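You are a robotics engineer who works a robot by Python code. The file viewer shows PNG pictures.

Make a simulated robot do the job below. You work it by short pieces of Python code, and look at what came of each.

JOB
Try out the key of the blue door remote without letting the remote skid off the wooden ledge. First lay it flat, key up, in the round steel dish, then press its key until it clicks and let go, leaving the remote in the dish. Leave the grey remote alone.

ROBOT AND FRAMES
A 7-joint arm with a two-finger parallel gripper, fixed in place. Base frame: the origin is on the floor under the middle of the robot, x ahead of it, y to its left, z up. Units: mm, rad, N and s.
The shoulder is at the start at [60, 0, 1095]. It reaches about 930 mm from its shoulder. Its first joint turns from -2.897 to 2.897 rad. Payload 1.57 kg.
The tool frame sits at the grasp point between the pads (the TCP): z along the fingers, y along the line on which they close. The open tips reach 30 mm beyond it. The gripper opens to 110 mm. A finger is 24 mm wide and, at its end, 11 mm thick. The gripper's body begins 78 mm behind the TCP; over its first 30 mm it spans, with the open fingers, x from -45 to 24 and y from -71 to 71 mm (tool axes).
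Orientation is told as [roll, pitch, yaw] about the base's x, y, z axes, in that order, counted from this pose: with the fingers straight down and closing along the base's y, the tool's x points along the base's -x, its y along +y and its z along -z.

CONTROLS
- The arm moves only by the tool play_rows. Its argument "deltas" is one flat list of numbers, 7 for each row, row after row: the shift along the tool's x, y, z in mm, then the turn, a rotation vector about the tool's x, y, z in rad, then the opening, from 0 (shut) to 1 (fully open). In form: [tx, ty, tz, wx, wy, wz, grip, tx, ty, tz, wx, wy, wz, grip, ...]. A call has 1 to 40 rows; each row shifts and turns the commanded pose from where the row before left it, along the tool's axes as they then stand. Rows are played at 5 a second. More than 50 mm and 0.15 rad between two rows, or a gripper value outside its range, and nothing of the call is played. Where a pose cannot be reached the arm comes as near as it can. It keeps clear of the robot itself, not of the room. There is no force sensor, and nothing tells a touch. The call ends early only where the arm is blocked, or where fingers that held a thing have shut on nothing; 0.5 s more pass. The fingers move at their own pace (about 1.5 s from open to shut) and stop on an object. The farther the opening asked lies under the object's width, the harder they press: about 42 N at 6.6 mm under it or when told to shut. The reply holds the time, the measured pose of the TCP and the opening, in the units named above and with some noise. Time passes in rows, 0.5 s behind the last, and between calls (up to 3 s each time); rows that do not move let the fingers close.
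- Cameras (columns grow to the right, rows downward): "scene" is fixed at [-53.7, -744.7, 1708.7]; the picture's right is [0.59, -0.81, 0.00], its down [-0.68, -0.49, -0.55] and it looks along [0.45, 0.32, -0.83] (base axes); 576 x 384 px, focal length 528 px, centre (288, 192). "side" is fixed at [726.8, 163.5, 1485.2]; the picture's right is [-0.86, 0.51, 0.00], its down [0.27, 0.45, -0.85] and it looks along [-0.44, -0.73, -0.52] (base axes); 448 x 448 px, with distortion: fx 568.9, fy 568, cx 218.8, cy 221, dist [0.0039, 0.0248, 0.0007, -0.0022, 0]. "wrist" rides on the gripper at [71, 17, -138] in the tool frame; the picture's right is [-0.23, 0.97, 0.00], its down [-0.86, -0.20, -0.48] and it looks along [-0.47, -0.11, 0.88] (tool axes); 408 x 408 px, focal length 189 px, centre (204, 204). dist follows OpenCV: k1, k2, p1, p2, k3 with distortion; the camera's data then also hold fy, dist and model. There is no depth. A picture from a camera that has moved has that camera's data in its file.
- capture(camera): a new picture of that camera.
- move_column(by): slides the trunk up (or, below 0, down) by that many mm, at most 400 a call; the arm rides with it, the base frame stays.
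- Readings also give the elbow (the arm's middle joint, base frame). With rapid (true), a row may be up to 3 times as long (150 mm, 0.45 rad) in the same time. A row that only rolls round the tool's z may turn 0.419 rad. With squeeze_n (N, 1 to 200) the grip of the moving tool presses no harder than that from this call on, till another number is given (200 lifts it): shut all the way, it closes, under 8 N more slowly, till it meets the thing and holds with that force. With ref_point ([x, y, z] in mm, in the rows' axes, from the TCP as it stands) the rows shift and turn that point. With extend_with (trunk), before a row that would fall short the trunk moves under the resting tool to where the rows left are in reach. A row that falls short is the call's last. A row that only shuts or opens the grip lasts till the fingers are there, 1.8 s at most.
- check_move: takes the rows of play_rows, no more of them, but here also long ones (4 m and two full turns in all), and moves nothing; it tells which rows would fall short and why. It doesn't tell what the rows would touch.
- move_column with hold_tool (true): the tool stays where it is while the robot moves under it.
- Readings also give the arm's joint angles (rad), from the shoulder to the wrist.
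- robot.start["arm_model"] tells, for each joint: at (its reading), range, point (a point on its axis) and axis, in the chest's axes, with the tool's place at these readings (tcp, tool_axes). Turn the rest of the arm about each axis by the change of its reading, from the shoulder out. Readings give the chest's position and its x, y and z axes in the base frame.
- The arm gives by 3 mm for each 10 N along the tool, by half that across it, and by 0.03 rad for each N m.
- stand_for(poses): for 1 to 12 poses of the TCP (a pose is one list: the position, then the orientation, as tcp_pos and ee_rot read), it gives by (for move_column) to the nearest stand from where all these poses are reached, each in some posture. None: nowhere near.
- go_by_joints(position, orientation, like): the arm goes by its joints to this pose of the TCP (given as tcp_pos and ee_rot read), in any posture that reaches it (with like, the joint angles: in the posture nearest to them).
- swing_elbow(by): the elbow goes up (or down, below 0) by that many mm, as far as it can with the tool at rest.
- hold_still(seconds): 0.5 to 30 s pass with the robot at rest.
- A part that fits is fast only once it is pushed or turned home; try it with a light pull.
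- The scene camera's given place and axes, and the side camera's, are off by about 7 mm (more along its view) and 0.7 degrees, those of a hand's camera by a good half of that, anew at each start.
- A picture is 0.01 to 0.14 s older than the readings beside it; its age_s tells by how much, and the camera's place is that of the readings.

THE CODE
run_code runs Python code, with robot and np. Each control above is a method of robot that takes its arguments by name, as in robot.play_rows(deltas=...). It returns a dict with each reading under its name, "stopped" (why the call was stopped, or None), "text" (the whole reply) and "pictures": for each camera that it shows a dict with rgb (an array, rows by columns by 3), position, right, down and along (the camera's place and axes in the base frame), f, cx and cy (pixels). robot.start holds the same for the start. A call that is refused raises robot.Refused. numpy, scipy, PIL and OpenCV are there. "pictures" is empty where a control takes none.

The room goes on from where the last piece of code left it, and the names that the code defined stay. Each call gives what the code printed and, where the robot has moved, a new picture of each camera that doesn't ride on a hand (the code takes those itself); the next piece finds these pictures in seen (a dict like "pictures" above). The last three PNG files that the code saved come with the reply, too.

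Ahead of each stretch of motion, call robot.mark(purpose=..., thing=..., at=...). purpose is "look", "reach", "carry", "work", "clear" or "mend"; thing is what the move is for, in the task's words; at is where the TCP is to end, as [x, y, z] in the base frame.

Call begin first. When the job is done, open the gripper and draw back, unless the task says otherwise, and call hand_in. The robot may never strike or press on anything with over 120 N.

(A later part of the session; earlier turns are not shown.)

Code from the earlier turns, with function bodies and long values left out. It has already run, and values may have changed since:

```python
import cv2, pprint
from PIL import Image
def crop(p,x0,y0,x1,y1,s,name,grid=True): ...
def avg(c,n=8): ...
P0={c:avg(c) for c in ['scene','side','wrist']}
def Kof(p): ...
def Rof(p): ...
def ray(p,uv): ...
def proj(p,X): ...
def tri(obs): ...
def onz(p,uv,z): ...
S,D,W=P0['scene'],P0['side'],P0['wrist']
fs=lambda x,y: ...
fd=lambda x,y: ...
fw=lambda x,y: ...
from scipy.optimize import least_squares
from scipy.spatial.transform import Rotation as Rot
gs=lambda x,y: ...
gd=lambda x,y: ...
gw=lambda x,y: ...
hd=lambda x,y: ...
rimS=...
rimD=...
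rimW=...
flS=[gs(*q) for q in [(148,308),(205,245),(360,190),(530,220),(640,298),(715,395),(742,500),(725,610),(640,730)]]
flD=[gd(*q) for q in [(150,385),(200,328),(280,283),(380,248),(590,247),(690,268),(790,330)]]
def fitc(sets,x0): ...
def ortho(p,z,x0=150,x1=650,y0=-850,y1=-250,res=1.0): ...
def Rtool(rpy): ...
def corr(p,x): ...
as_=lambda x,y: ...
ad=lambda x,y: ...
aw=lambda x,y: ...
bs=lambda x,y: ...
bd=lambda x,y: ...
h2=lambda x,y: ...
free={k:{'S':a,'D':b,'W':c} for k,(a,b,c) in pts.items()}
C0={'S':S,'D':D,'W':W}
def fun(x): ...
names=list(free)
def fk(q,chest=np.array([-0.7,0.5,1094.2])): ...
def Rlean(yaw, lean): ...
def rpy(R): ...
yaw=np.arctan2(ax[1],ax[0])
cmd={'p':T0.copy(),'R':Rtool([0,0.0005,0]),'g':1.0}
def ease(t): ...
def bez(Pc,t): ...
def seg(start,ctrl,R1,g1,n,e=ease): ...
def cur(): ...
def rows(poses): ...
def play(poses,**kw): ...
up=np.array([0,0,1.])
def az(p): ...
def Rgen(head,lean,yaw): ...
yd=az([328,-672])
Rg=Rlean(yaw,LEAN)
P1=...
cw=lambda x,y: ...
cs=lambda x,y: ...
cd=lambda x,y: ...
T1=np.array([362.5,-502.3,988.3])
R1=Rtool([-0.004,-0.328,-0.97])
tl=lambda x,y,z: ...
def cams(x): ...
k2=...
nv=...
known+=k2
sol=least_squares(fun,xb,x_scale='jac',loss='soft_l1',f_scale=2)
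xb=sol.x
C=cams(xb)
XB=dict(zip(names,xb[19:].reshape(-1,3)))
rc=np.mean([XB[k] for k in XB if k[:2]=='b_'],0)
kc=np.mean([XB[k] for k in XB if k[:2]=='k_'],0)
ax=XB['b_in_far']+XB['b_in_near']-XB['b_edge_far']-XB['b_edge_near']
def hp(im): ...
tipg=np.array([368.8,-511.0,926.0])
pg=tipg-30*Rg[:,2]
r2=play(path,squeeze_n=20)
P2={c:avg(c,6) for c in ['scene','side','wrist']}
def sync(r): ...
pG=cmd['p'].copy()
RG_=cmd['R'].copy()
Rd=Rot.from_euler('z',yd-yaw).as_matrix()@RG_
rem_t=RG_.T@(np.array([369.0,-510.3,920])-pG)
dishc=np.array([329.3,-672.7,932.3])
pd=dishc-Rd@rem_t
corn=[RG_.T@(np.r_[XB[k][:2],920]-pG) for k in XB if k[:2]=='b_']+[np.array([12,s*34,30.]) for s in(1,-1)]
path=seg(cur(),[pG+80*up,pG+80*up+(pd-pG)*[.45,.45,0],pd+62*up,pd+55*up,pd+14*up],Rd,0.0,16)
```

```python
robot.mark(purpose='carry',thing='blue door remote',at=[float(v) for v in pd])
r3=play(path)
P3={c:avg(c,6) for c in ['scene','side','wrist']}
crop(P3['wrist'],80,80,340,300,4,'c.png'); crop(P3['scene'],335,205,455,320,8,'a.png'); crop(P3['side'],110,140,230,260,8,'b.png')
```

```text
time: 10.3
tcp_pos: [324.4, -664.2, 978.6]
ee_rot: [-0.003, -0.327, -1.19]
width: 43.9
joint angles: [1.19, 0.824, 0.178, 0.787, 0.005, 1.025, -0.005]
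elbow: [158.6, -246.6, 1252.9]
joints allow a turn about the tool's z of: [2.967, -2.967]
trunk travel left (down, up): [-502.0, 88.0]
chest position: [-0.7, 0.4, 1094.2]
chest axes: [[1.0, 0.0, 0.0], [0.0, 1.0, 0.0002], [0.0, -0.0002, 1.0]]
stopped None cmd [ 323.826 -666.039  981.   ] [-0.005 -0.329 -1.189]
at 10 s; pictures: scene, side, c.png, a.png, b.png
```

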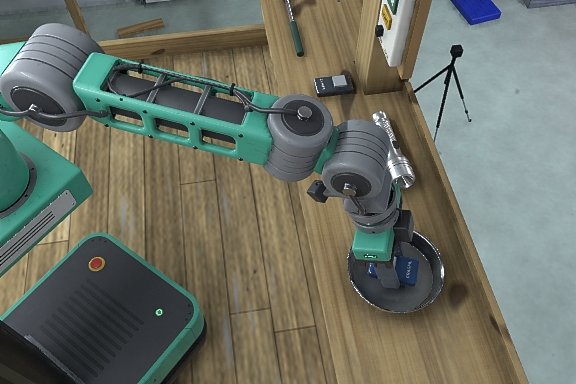

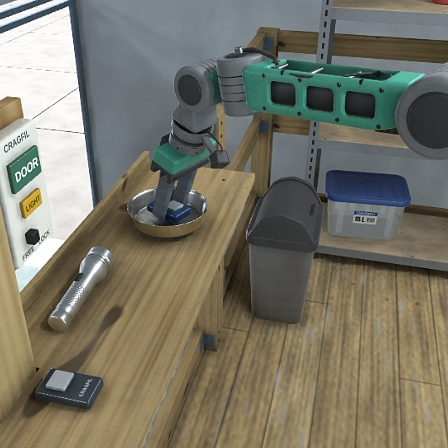

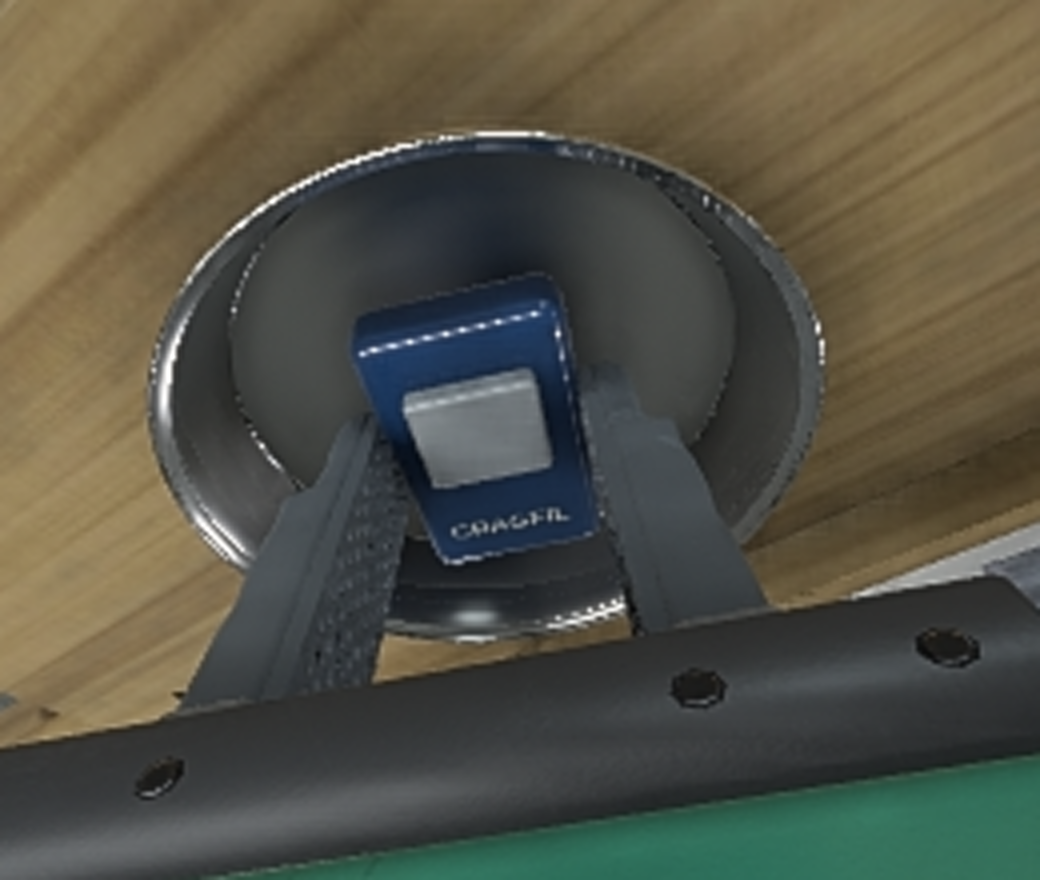

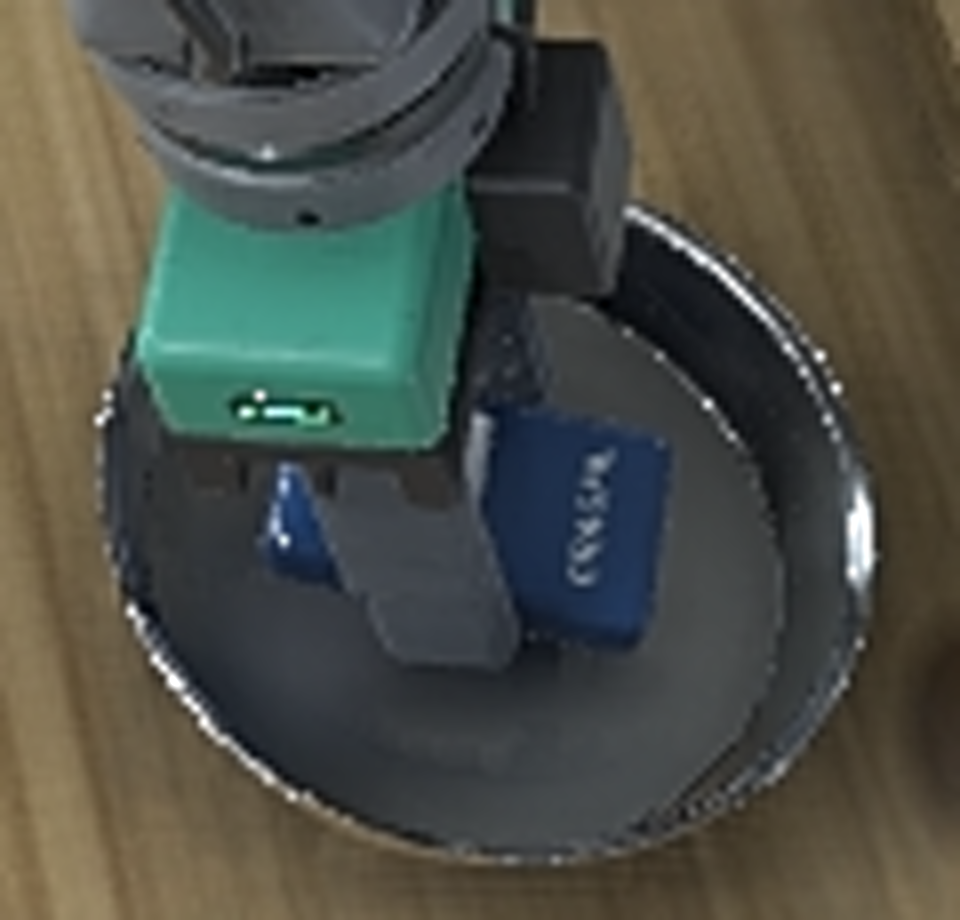

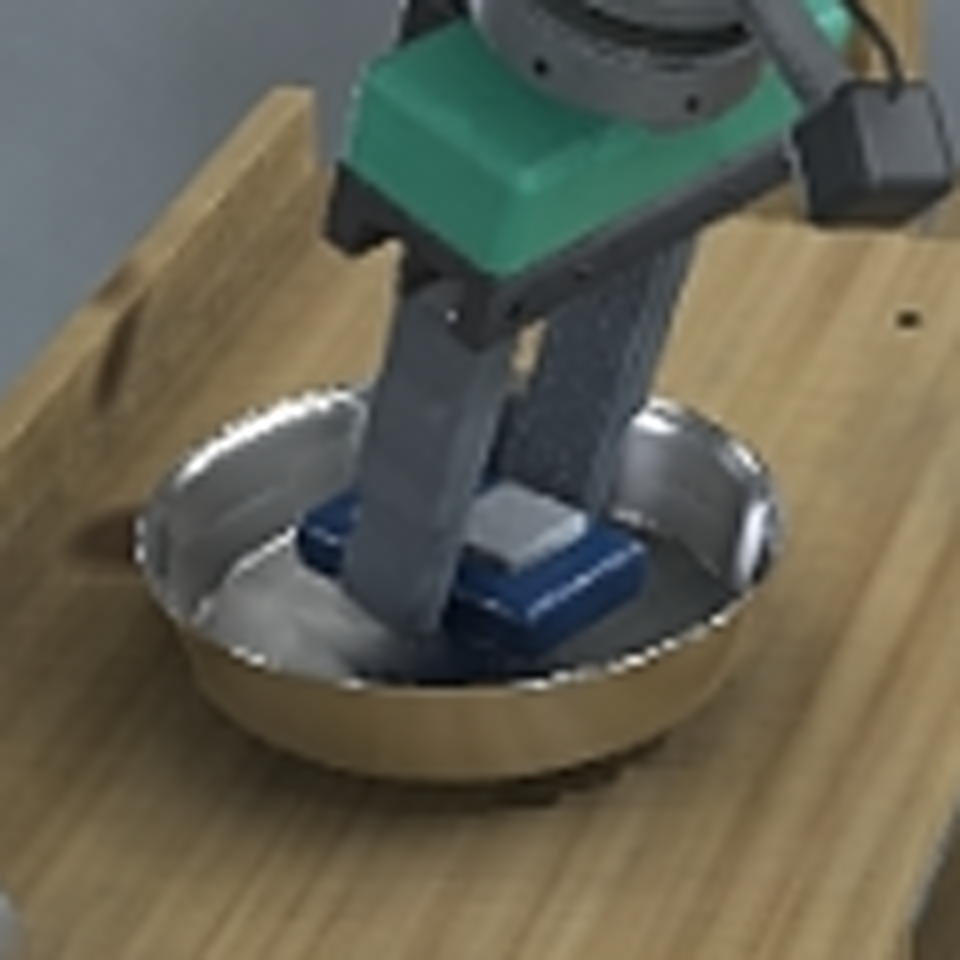

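```python
Rw0=Rof(corr(W,np.zeros(6))); Rt0=Rtool([0,0.001,0]); cam_t=Rt0.T@(np.array(W['position'])-np.array([199.8,-485.7,1181.6])); camR_t=Rw0@Rt0
def tcp_from(p):
    R=Rof(corr(p,np.zeros(6))).T@camR_t
    return np.array(p['position'])-R@cam_t,R
for Pp in (P1,P2,P3):
    a,b=tcp_from(Pp['wrist']); print(a,rpy(b))
for i in range(3):
    a,b=tcp_from(robot.capture(camera='wrist')['pictures']['wrist']); print(a,rpy(b))
V3=corr(P3['wrist'],xb[12:18]); V2=corr(P2['wrist'],xb[12:18])
rimV=[cw(*q) for q in [(148,400),(190,280),(300,180),(400,141),(500,130),(620,148),(750,218),(810,300),(827,360),(800,490),(750,572),(480,641),(580,628),(200,528),(160,465)]]
flV=[cw(*q) for q in [(280,222),(250,266),(234,315),(237,400),(268,460),(290,483),(680,205),(712,248),(735,330),(718,400),(697,440)]]
for nm,a,b,c,z in (('rim',rimS,rimD,rimV,960),('floor',flS,flD,flV,930)):
    print(nm,'all',fitc([(C['S'],a),(C['D'],b),(V3,c)],[330,-670,z,70]))
    print(nm,'SV',fitc([(C['S'],a),(V3,c)],[330,-670,z,70]))
    print(nm,'DV',fitc([(C['D'],b),(V3,c)],[330,-670,z,70]))
    print(nm,'SD',fitc([(C['D'],b),(C['S'],a)],[330,-670,z,70]))
es=lambda x,y:(335+x/8,205+y/8); ed=lambda x,y:(110+x/8,140+y/8)
pa,Ra=tcp_from(P2['wrist']); pb,Rb=tcp_from(P3['wrist'])
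def overlay(p,c,Xs,box,s,name):
    x0,y0,x1,y1=box
    im=cv2.resize(np.clip(p['rgb'],0,255).astype(np.uint8)[y0:y1,x0:x1],None,fx=s,fy=s,interpolation=cv2.INTER_CUBIC)
    for L in Xs:
        uv=(proj(c,np.array(L))-[x0,y0])*s
        cv2.polylines(im,[np.round(uv).astype(np.int32)],True,(255,60,60),1,cv2.LINE_AA)
    Image.fromarray(im).save(name)
kt=[Ra.T@(XB[k]-pa) for k in XB if k[:2]=='k_']; bt=[Ra.T@(XB[k]-pa) for k in XB if k[:2]=='b_']; bb=[Ra.T@(np.r_[XB[k][:2],920]-pa) for k in XB if k[:2]=='b_']
Ls=[[pb+Rb@v for v in L] for L in (kt,bt,bb)]
overlay(P3['scene'],C['S'],Ls,(355,240,435,300),12,'a.png'); overlay(P3['side'],C['D'],Ls,(135,185,205,245),14,'b.png'); overlay(P3['wrist'],V3,Ls,(150,130,250,230),9,'c.png')
```

```text
[ 364.692 -499.485  990.151] [-0.002 -0.327 -0.968]
[ 365.213 -503.457  956.416] [-0.004 -0.329 -0.967]
[ 327.02  -661.834  980.816] [-0.001 -0.327 -1.19 ]
[ 327.02  -661.834  980.816] [-0.001 -0.327 -1.19 ]
[ 327.02  -661.834  980.816] [-0.001 -0.327 -1.19 ]
[ 327.02  -661.834  980.816] [-0.001 -0.327 -1.19 ]
rim all (array([ 330.153, -673.047,  961.58 ,   75.723]), np.float64(1.1146387216586593))
rim SV (array([ 329.941, -673.   ,  962.389,   75.396]), np.float64(1.279499713404659))
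rim DV (array([ 330.916, -672.544,  962.096,   75.747]), np.float64(1.2758324788805684))
rim SD (array([ 329.283, -673.059,  961.059,   75.698]), np.float64(0.6877704348175112))
floor all (array([ 329.328, -672.846,  932.55 ,   63.509]), np.float64(0.5795889562350559))
floor SV (array([ 329.044, -672.656,  933.256,   63.33 ]), np.float64(0.48033025233928583))
floor DV (array([ 329.566, -674.02 ,  931.678,   63.958]), np.float64(0.4143091674696685))
floor SD (array([ 329.194, -672.681,  932.294,   63.731]), np.float64(0.6503788612332291))
at 10 s; pictures: a.png, b.png, c.png
```

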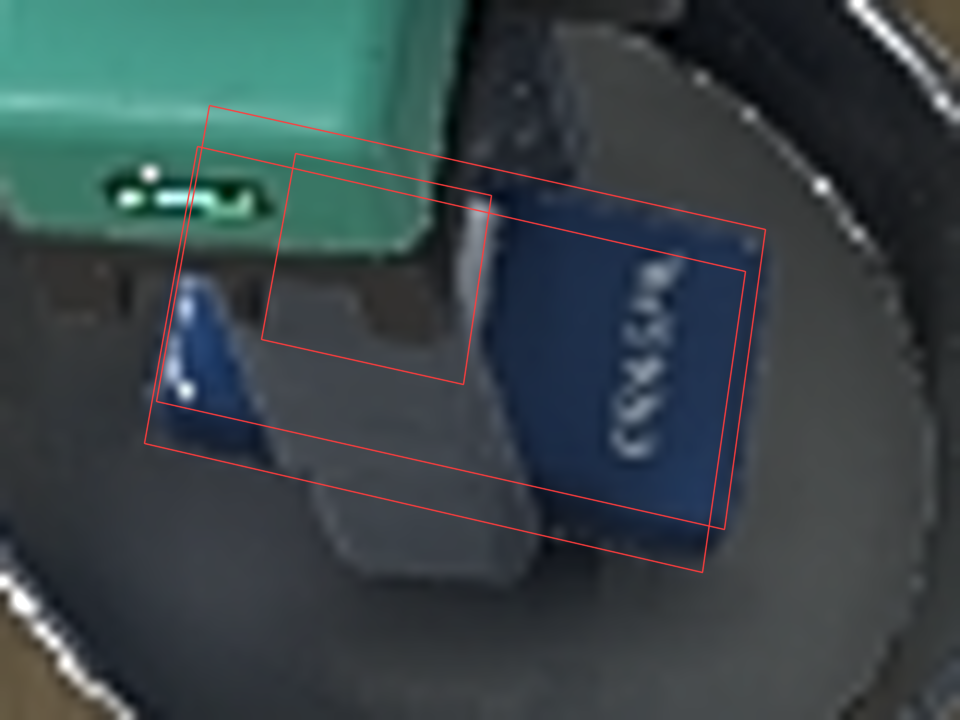

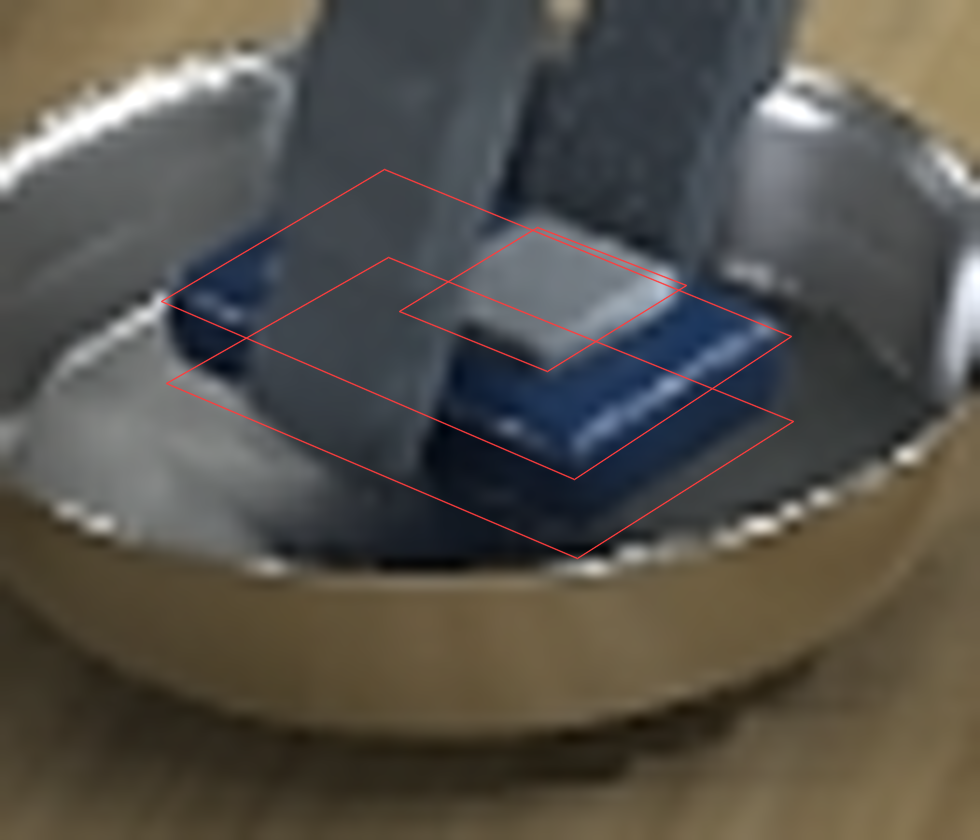

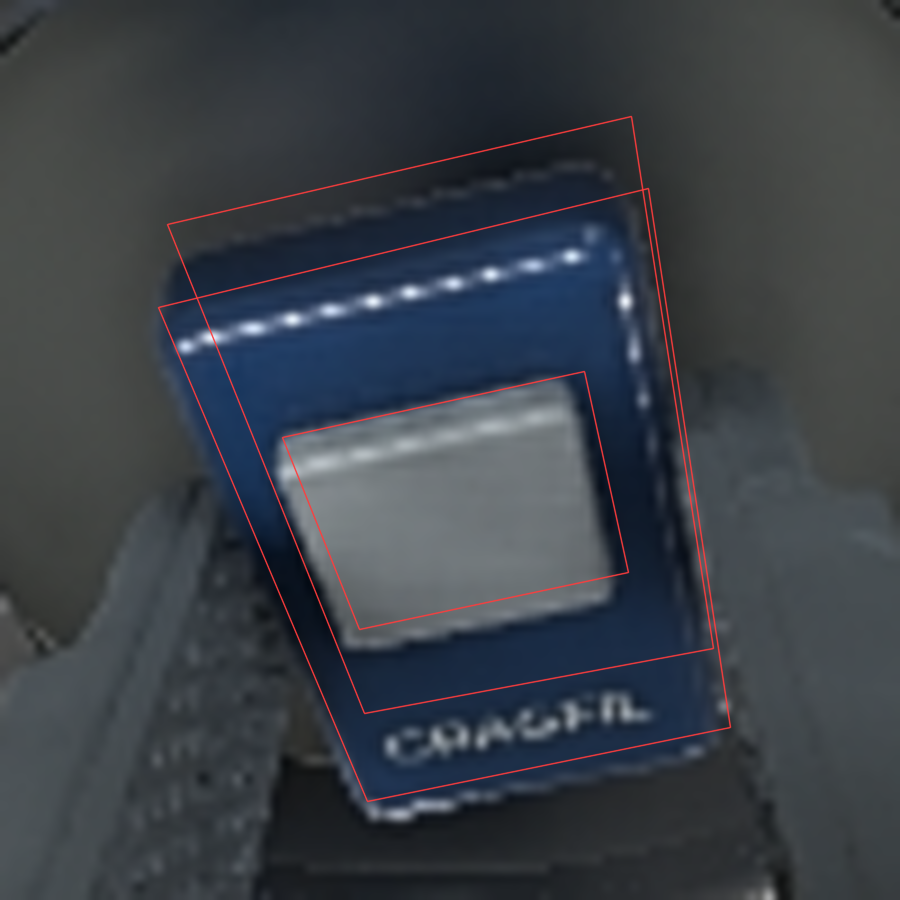

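```python
robot.mark(purpose='carry',thing='blue door remote',at=[float(v) for v in pd])
path=seg(cur(),[cmd['p']-14*up],cmd['R'],0.0,4)
r4=play(path)
P4={c:avg(c,6) for c in ['scene','side','wrist']}
print(tcp_from(P4['wrist'])[0])
crop(P4['wrist'],80,80,340,300,4,'c.png'); crop(P4['scene'],335,205,455,320,8,'a.png'); crop(P4['side'],110,140,230,260,8,'b.png')
def shift(A,B,box,init=(0,0)):
    x0,y0,x1,y1=box
    a=np.asarray(A['rgb']).mean(2).astype(np.float32)[y0:y1,x0:x1]; b=np.asarray(B['rgb']).mean(2).astype(np.float32)
    M=np.array([[1,0,x0+init[0]],[0,1,y0+init[1]]],np.float32)
    cc,M=cv2.findTransformECC(a,b,M,cv2.MOTION_TRANSLATION,(3,200,1e-6),None,1)
    return round(cc,3),M[:,2]-[x0,y0]
print('hand side',shift(P3['side'],P4['side'],(156,152,185,178),(0,6)),'px per mm',proj(C['D'],[315,-620,1060])-proj(C['D'],[315,-620,1061]))
print('remote in wrist',shift(P3['wrist'],P4['wrist'],(175,160,222,218)))
print('dish',shift(P3['side'],P4['side'],(125,226,210,242)))
```

```text
time: 11.3
tcp_pos: [325.4, -664.7, 968.1]
ee_rot: [-0.003, -0.331, -1.188]
width: 43.9
joint angles: [1.19, 0.834, 0.187, 0.791, 0.005, 1.0, -0.005]
elbow: [159.8, -250.7, 1250.5]
joints allow a turn about the tool's z of: [2.967, -2.967]
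trunk travel left (down, up): [-502.0, 88.0]
chest position: [-0.7, 0.6, 1094.2]
chest axes: [[1.0, 0.0, 0.0], [0.0, 1.0, 0.0], [0.0, 0.0, 1.0]]
stopped None cmd [ 323.826 -666.039  967.   ] [-0.005 -0.329 -1.189]
[ 327.256 -663.813  968.586]
hand side (0.983, array([-0.255,  5.975])) px per mm [[0.013 0.524]]
remote in wrist (0.972, array([0.021, 0.161]))
dish (0.999, array([ 0.033, -0.018]))
at 11 s; pictures: scene, side, c.png, a.png, b.png
```

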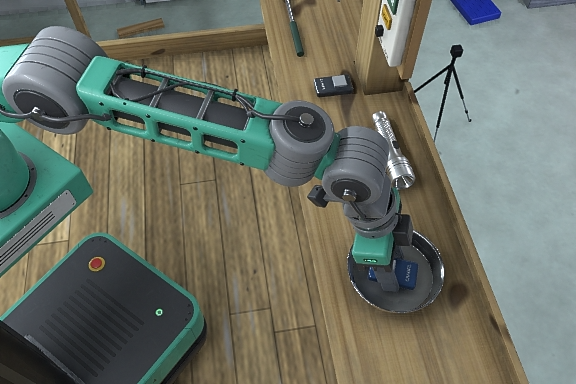

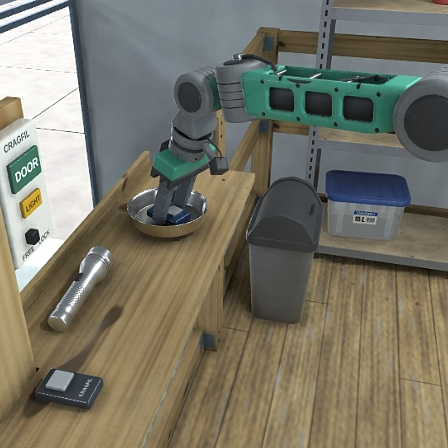

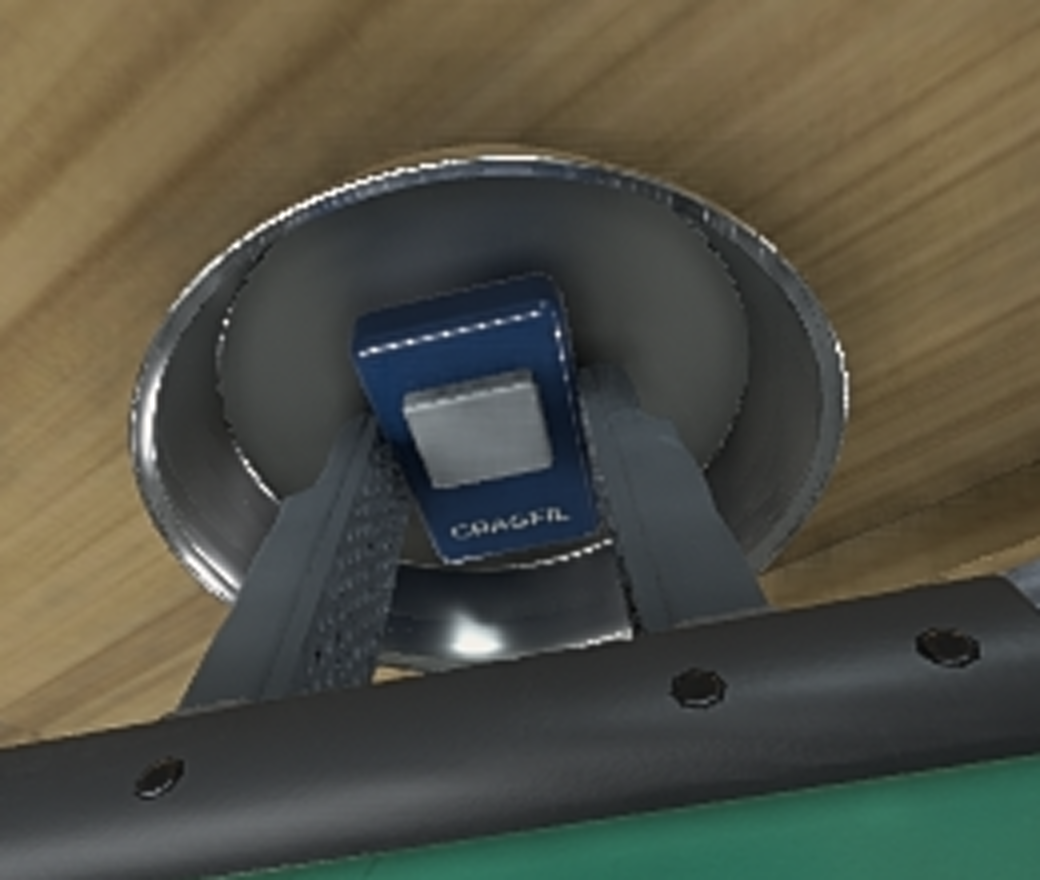

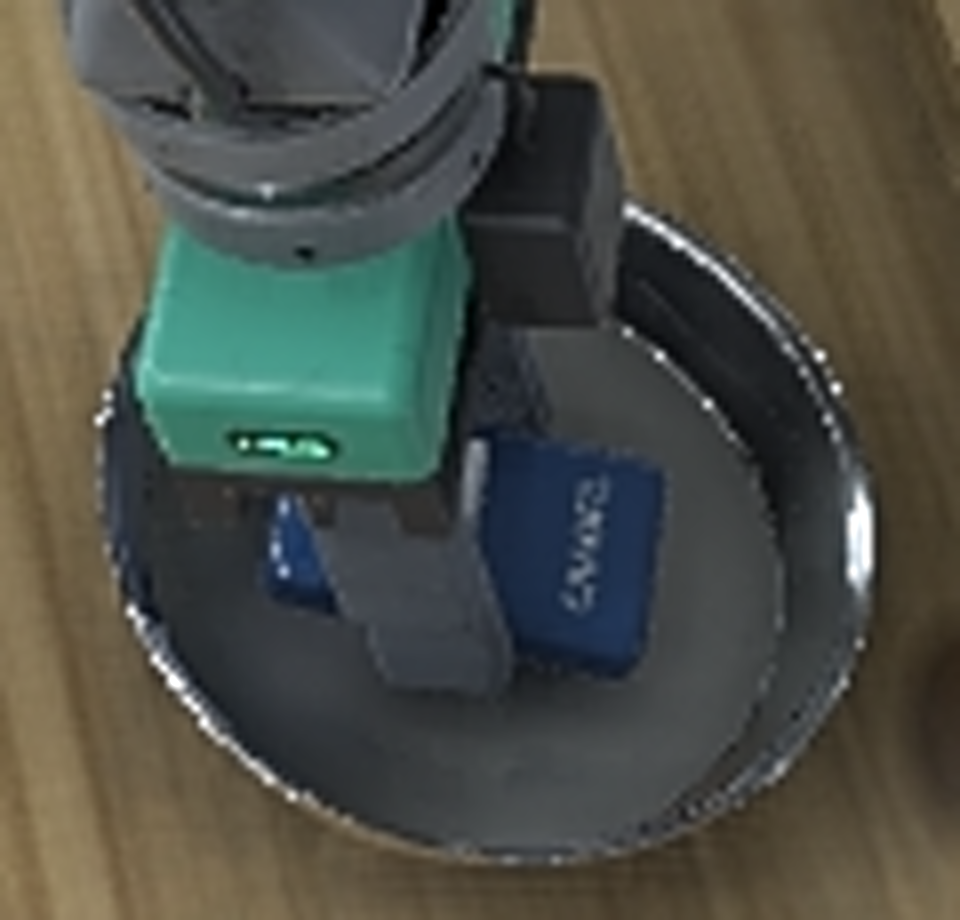

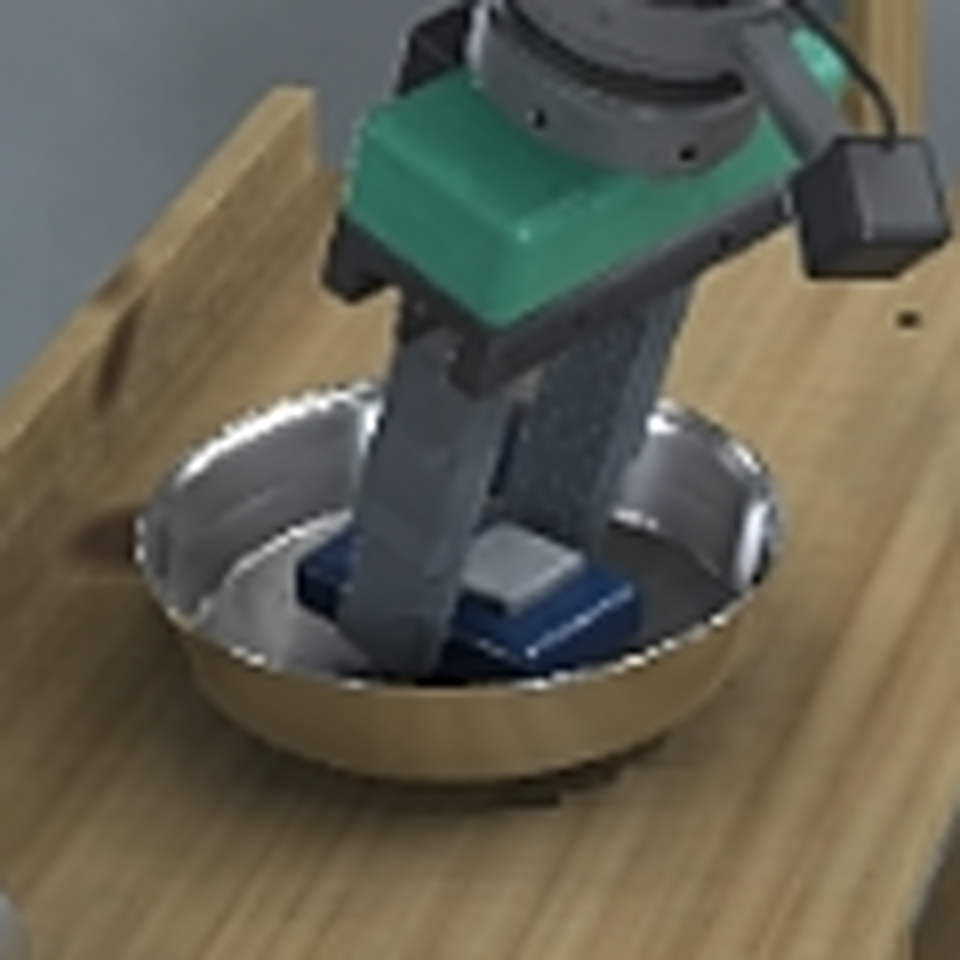

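```python
u=np.array([np.cos(yd),np.sin(yd),0])
ph=cmd['p']+32*up-4*u
robot.mark(purpose='clear',thing='blue door remote',at=[float(v) for v in ph])
g=0.54
path=[(cmd['p'],cmd['R'],g)]+seg((cmd['p'],cmd['R'],g),[ph],cmd['R'],g,4)
r5=play(path)
if r5['stopped'] is None and r5['tcp_pos'][2]>995:
    robot.mark(purpose='reach',thing='key of the blue door remote',at=[float(v) for v in ph])
    r5=play([(cmd['p'],cmd['R'],0.0)])
P5={c:avg(c,6) for c in ['scene','side','wrist']}
print(tcp_from(P5['wrist'])[0])
crop(P5['wrist'],80,80,340,300,4,'c.png'); crop(P5['scene'],335,205,455,320,8,'a.png'); crop(P5['side'],110,140,230,260,8,'b.png')
```

```text
time: 13.2
tcp_pos: [323.0, -662.1, 997.5]
ee_rot: [-0.003, -0.331, -1.188]
width: 59.0
joint angles: [1.189, 0.801, 0.168, 0.791, 0.007, 1.051, -0.007]
elbow: [156.4, -243.1, 1263.2]
joints allow a turn about the tool's z of: [2.967, -2.967]
trunk travel left (down, up): [-502.0, 88.0]
chest position: [-0.8, 0.6, 1094.2]
chest axes: [[1.0, 0.0, 0.0001], [0.0, 1.0, 0.0], [-0.0001, 0.0, 1.0]]
stopped None cmd [ 322.342 -662.325  999.   ] [-0.005 -0.329 -1.189]
time: 16.6
tcp_pos: [323.3, -662.6, 997.1]
ee_rot: [-0.003, -0.329, -1.188]
width: 0.0
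joint angles: [1.19, 0.806, 0.166, 0.787, 0.005, 1.054, -0.005]
elbow: [155.9, -242.8, 1265.0]
joints allow a turn about the tool's z of: [2.967, -2.967]
trunk travel left (down, up): [-502.0, 88.0]
chest position: [-0.7, 0.5, 1094.2]
chest axes: [[1.0, 0.0, 0.0], [0.0, 1.0, 0.0], [0.0, 0.0, 1.0]]
stopped None cmd [ 322.342 -662.325  999.   ] [-0.005 -0.329 -1.189]
[ 326.832 -660.107  997.698]
at 17 s; pictures: scene, side, c.png, a.png, b.png
```

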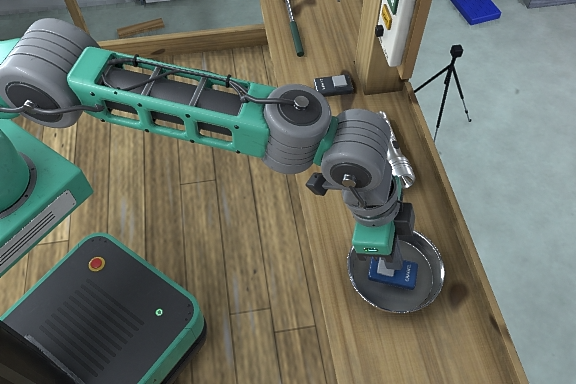

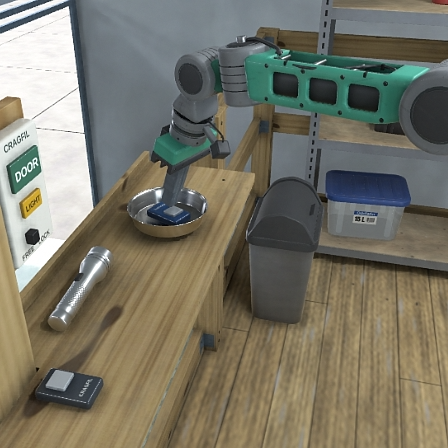

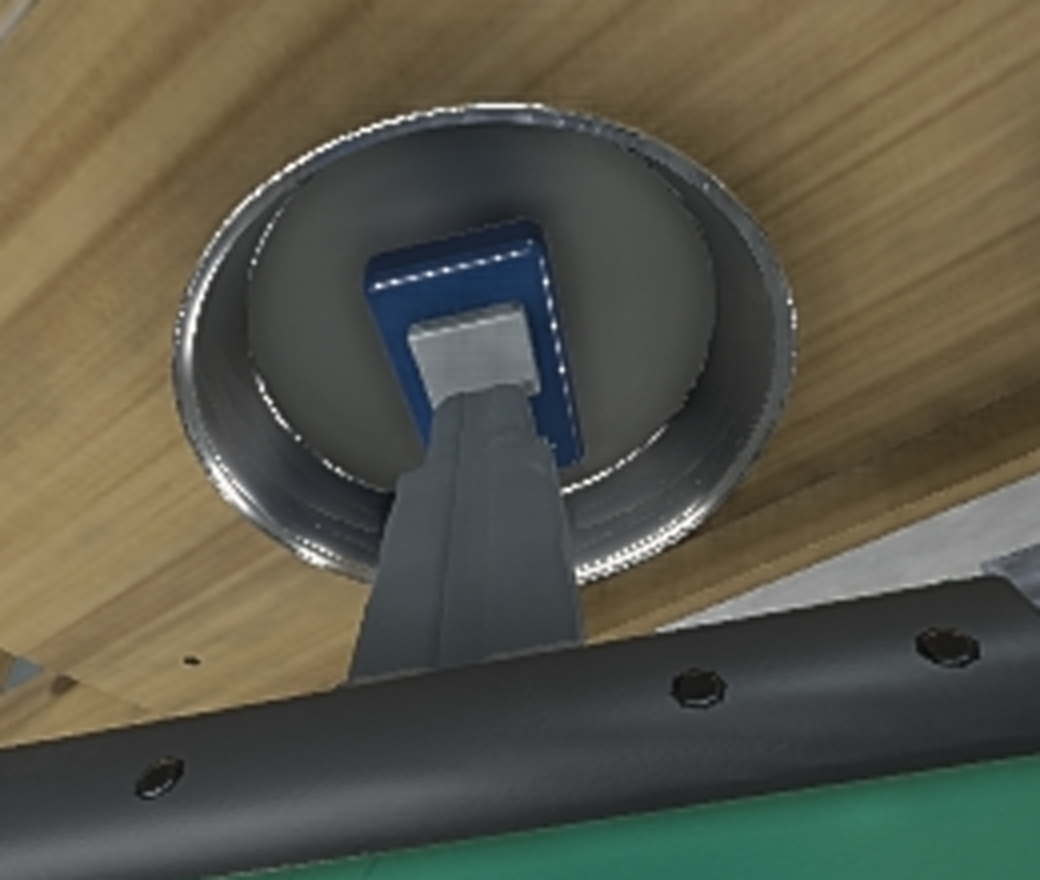

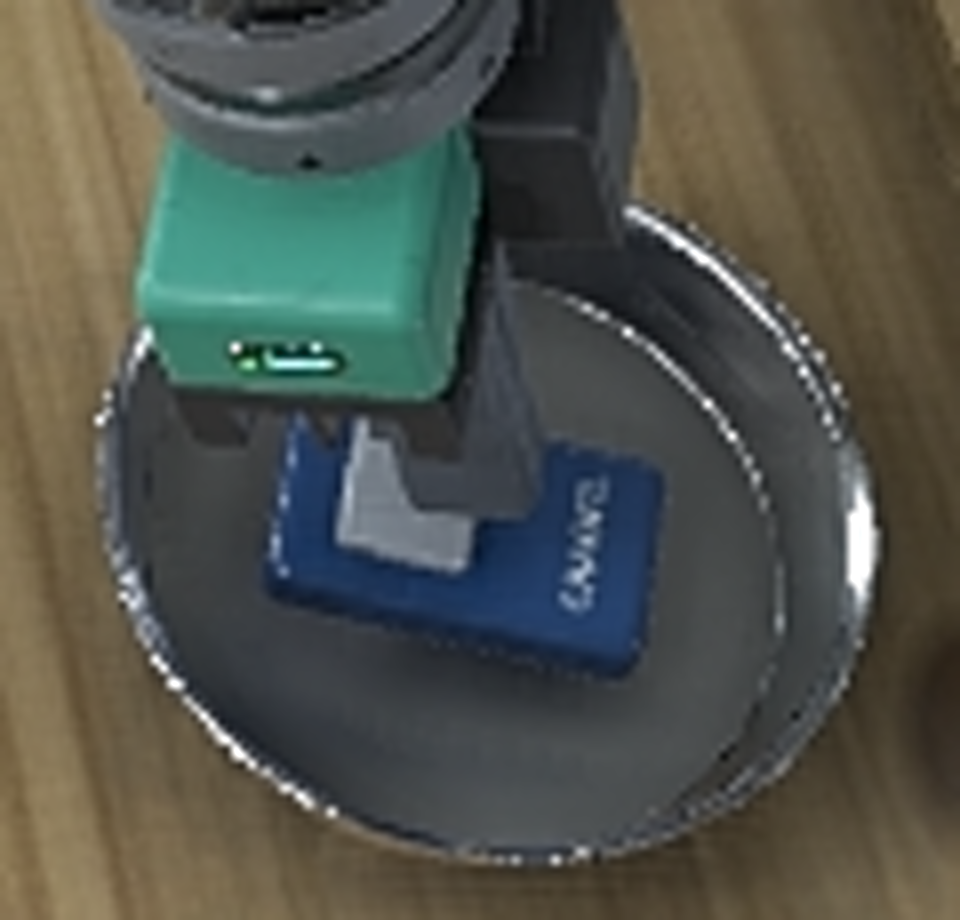

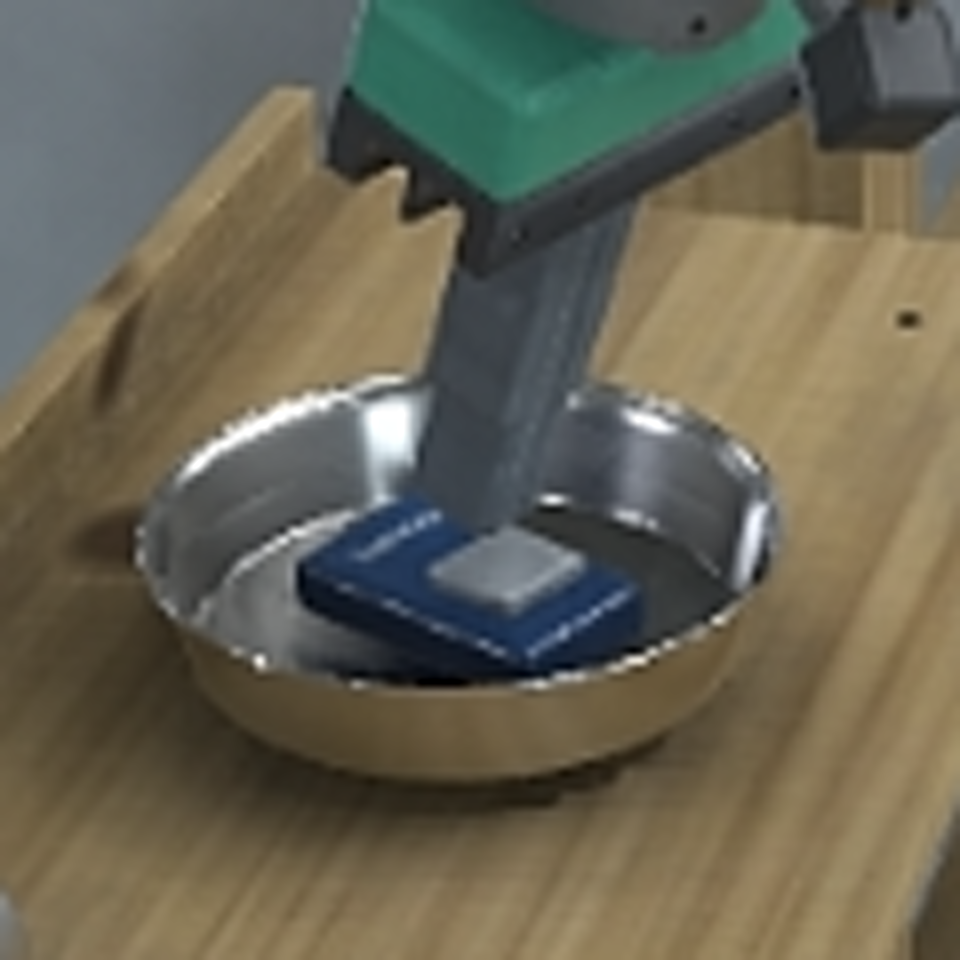

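```python
V5=corr(P5['wrist'],xb[12:18])
kk=[tri([(C['S'],es(336,537)),(C['D'],ed(586,560)),(V5,cw(407,332))]),
tri([(C['S'],es(467,561)),(C['D'],ed(506,523))]),
tri([(C['D'],ed(506,603)),(V5,cw(526,308))]),
tri([(C['D'],ed(427,568)),(V5,cw(542,392))])]
for k in kk: print(k)
k5=np.mean([k[0] for k in kk],0); print('key',k5)
e=tri([(C['D'],ed(503,527)),(V5,cw(479,389))]); print('edge',e)
pp=np.array(r5['tcp_pos']); RR=Rtool(r5['ee_rot']); print('edge by reading',pp+RR@[12,0,30])
print('in scene',proj(C['S'],pp+RR@[12,-11,30]),es(410,510))
print('offset along',(e[0]-k5)@u,'across',(e[0]-k5)@np.cross(up,u))
crop(P5['wrist'],160,125,240,205,12,'c.png')
```

```text
(array([ 307.483, -653.382,  954.051]), array([0.4, 0.2, 0.2]))
(array([ 316.905, -676.369,  955.404]), array([0.1, 0.1]))
(array([ 333.691, -643.327,  955.236]), array([0.2, 0.2]))
(array([ 342.386, -666.615,  955.502]), array([0., 0.]))
key [ 325.116 -659.923  955.048]
edge (array([ 325.067, -660.742,  964.164]), array([0.3, 0.3]))
edge by reading [ 322.595 -661.09   964.832]
in scene [[386.485 270.865]] (386.25, 268.75)
offset along 0.7419735516024384 across -0.3489656511477752
at 17 s; pictures: c.png
```

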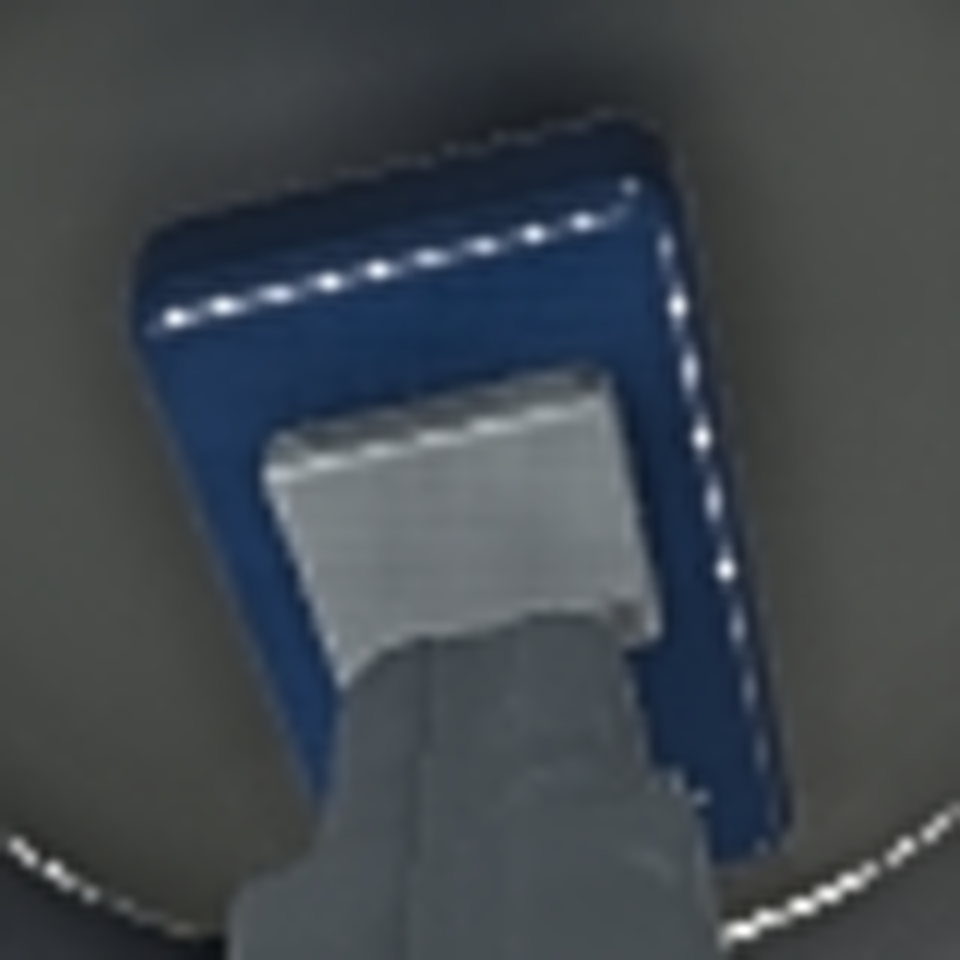

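```python
ph=cmd['p'].copy()
robot.mark(purpose='work',thing='key of the blue door remote',at=[float(v) for v in ph-17*up])
r6=play([(ph-d*up,cmd['R'],0.0) for d in (3,7,10,12.5,15,17)])
P6={c:avg(c,6) for c in ['scene','side','wrist']}
print(tcp_from(P6['wrist'])[0])
print('hand side',shift(P5['side'],P6['side'],(156,142,185,168),(0,7)))
print('remote scene',shift(P5['scene'],P6['scene'],(402,260,422,292)))
print('dish',shift(P5['side'],P6['side'],(125,226,210,242)))
crop(P6['wrist'],160,130,240,210,12,'c.png'); crop(P6['scene'],335,205,455,320,8,'a.png'); crop(P6['side'],110,140,230,260,8,'b.png')
```

```text
time: 18.0
tcp_pos: [323.1, -661.4, 986.2]
ee_rot: [-0.003, -0.332, -1.188]
width: 0.0
joint angles: [1.192, 0.805, 0.182, 0.803, 0.002, 1.023, -0.003]
elbow: [157.8, -246.1, 1258.4]
joints allow a turn about the tool's z of: [2.967, -2.967]
trunk travel left (down, up): [-502.0, 88.0]
chest position: [-0.8, 0.9, 1094.3]
chest axes: [[1.0, 0.0002, 0.0001], [-0.0002, 1.0, -0.0003], [-0.0001, 0.0003, 1.0]]
stopped None cmd [ 322.342 -662.325  982.   ] [-0.005 -0.329 -1.189]
[ 325.231 -659.293  986.863]
hand side (0.963, array([0.877, 6.615]))
remote scene (0.774, array([0.254, 1.055]))
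dish (0.999, array([ 0.022, -0.024]))
at 18 s; pictures: scene, side, c.png, a.png, b.png
```

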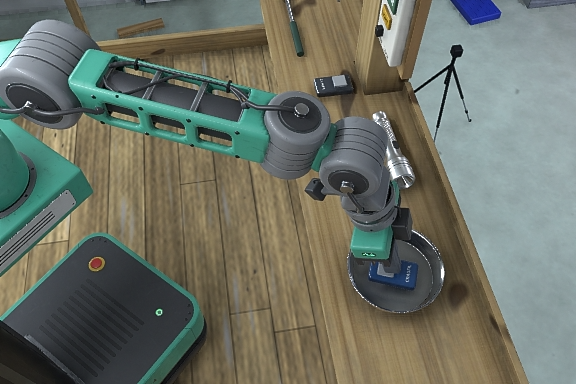

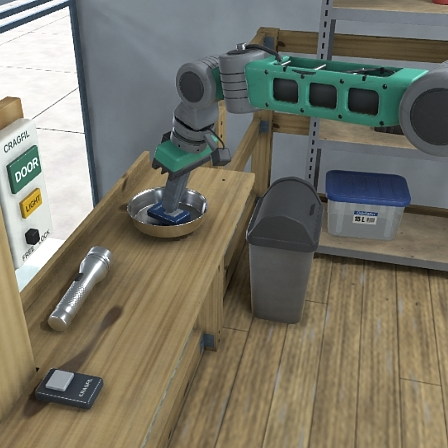

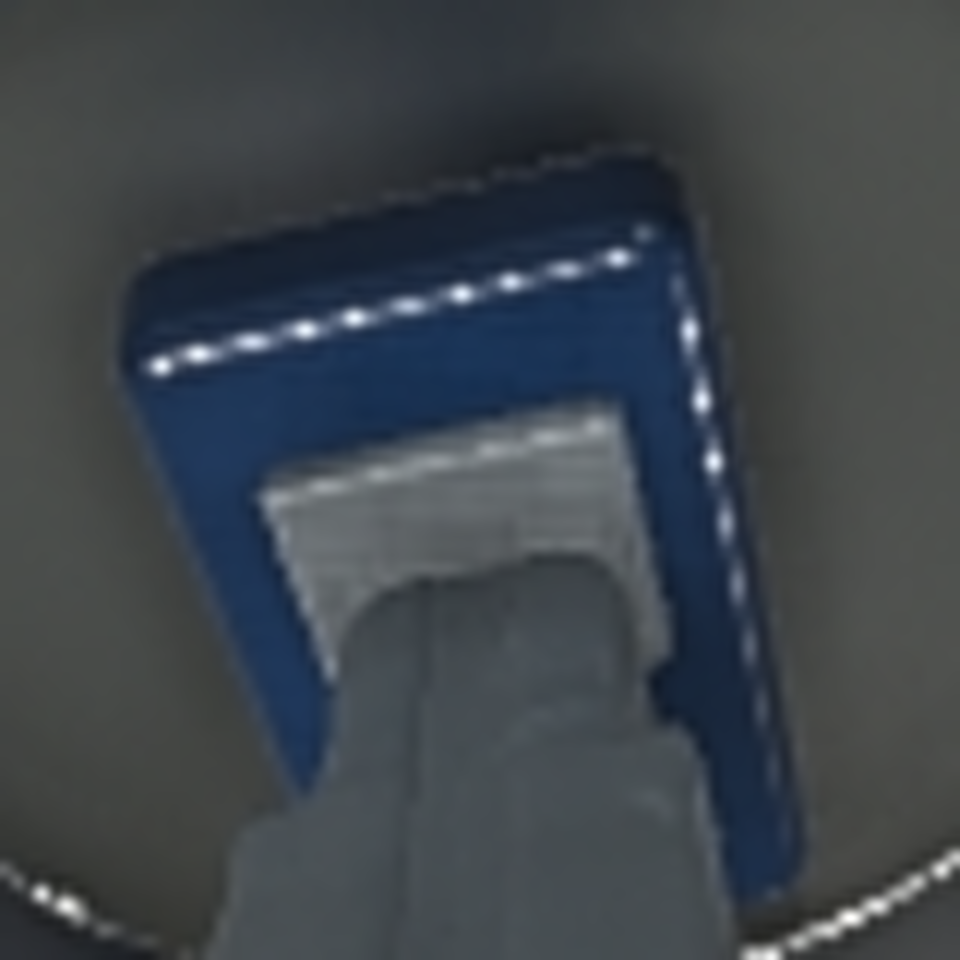

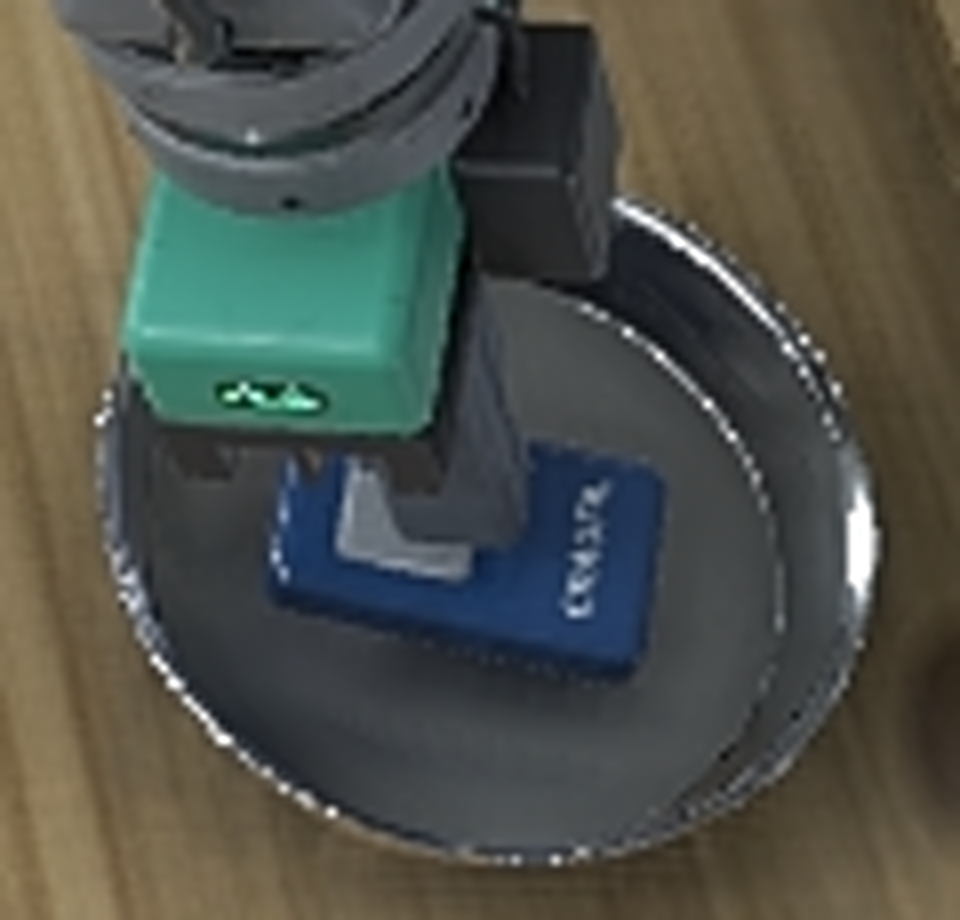

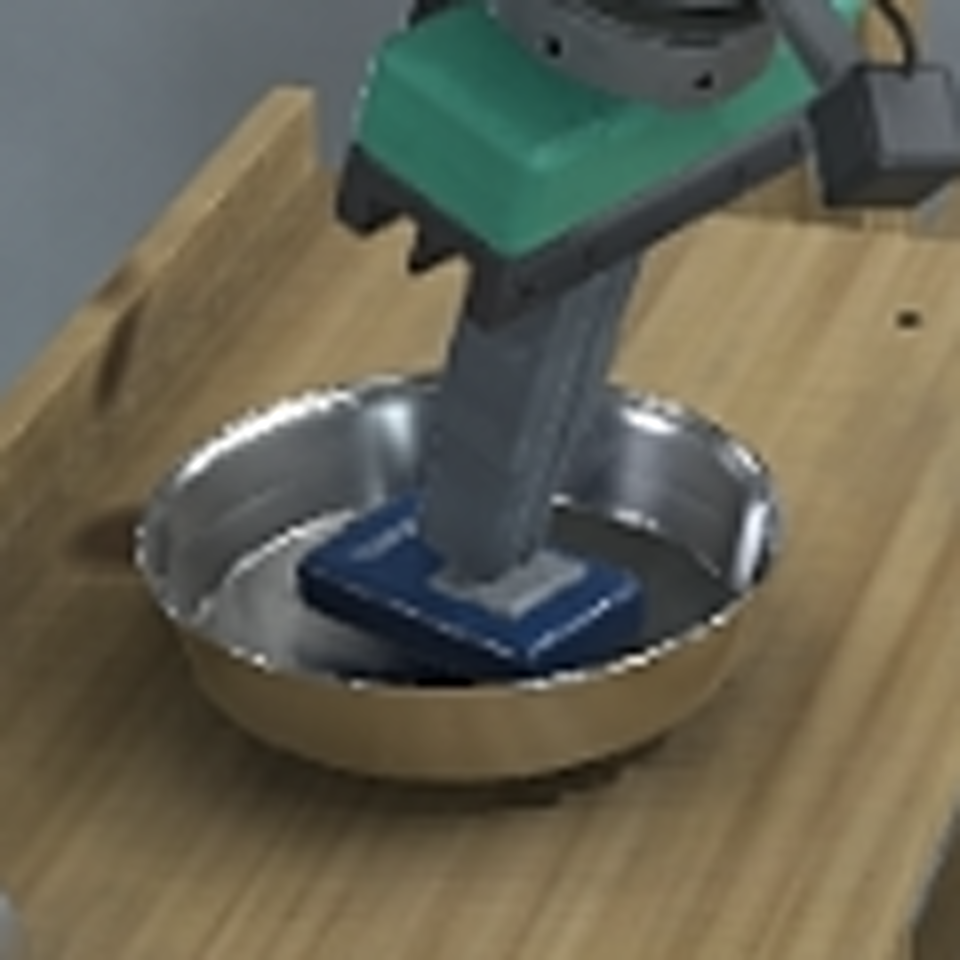

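```python
from scipy.ndimage import map_coordinates
v=np.cross(up,u)
def profile(Pw):
    V=corr(Pw,xb[12:18]); ss=np.arange(-40,12,0.1); out=[]
    for t in np.arange(-9,9.1,0.5):
        Xs=np.array([k5[0],k5[1],948.5])+np.outer(ss,u)+t*v
        uv=proj(V,Xs)-0.5
        out.append([map_coordinates(Pw['rgb'][...,c],[uv[:,1],uv[:,0]],order=3) for c in range(3)])
    return ss,np.mean(out,0),V
def keyh(Pw):
    ss,pr,V=profile(Pw); r=pr[0]
    m=(ss>-28)&(ss<-17); sb=ss[m][np.argmax(r[m])]
    m=(ss>sb+7)&(ss<sb+17); sk=ss[m][np.argmax(r[m])]
    m=(ss>sb+5)&(ss<sk); s0=ss[m][np.argmax(r[m]>0.5*(r[m][0]+80))]
    rel=np.array(V['position'])-[k5[0],k5[1],948.5]
    return dict(body=round(sb,2),foot=round(s0-sb,2),top=round(sk-sb,2),slope=round((sk-rel@u)/rel[2],3))
for Pp in (P4,P5,P6): print(keyh(Pp['wrist']))
im=np.hstack([cv2.resize(np.clip(Pp['side']['rgb'],0,255).astype(np.uint8)[195:230,145:195],None,fx=14,fy=14,interpolation=cv2.INTER_CUBIC) for Pp in (P5,P6)])
Image.fromarray(im).save('a.png')
im=np.hstack([cv2.resize(np.clip(Pp['side']['rgb'],0,255).astype(np.uint8)[0:300,0:150],None,fx=3,fy=3,interpolation=cv2.INTER_CUBIC) for Pp in (P0,P5,P6)])
Image.fromarray(im).save('b.png')
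```

```text
{'body': np.float64(-22.1), 'foot': np.float64(12.8), 'top': np.float64(16.9), 'slope': np.float64(0.823)}
{'body': np.float64(-22.3), 'foot': np.float64(12.0), 'top': np.float64(15.9), 'slope': np.float64(0.683)}
{'body': np.float64(-21.9), 'foot': np.float64(11.3), 'top': np.float64(14.2), 'slope': np.float64(0.737)}
at 18 s; pictures: a.png, b.png
```

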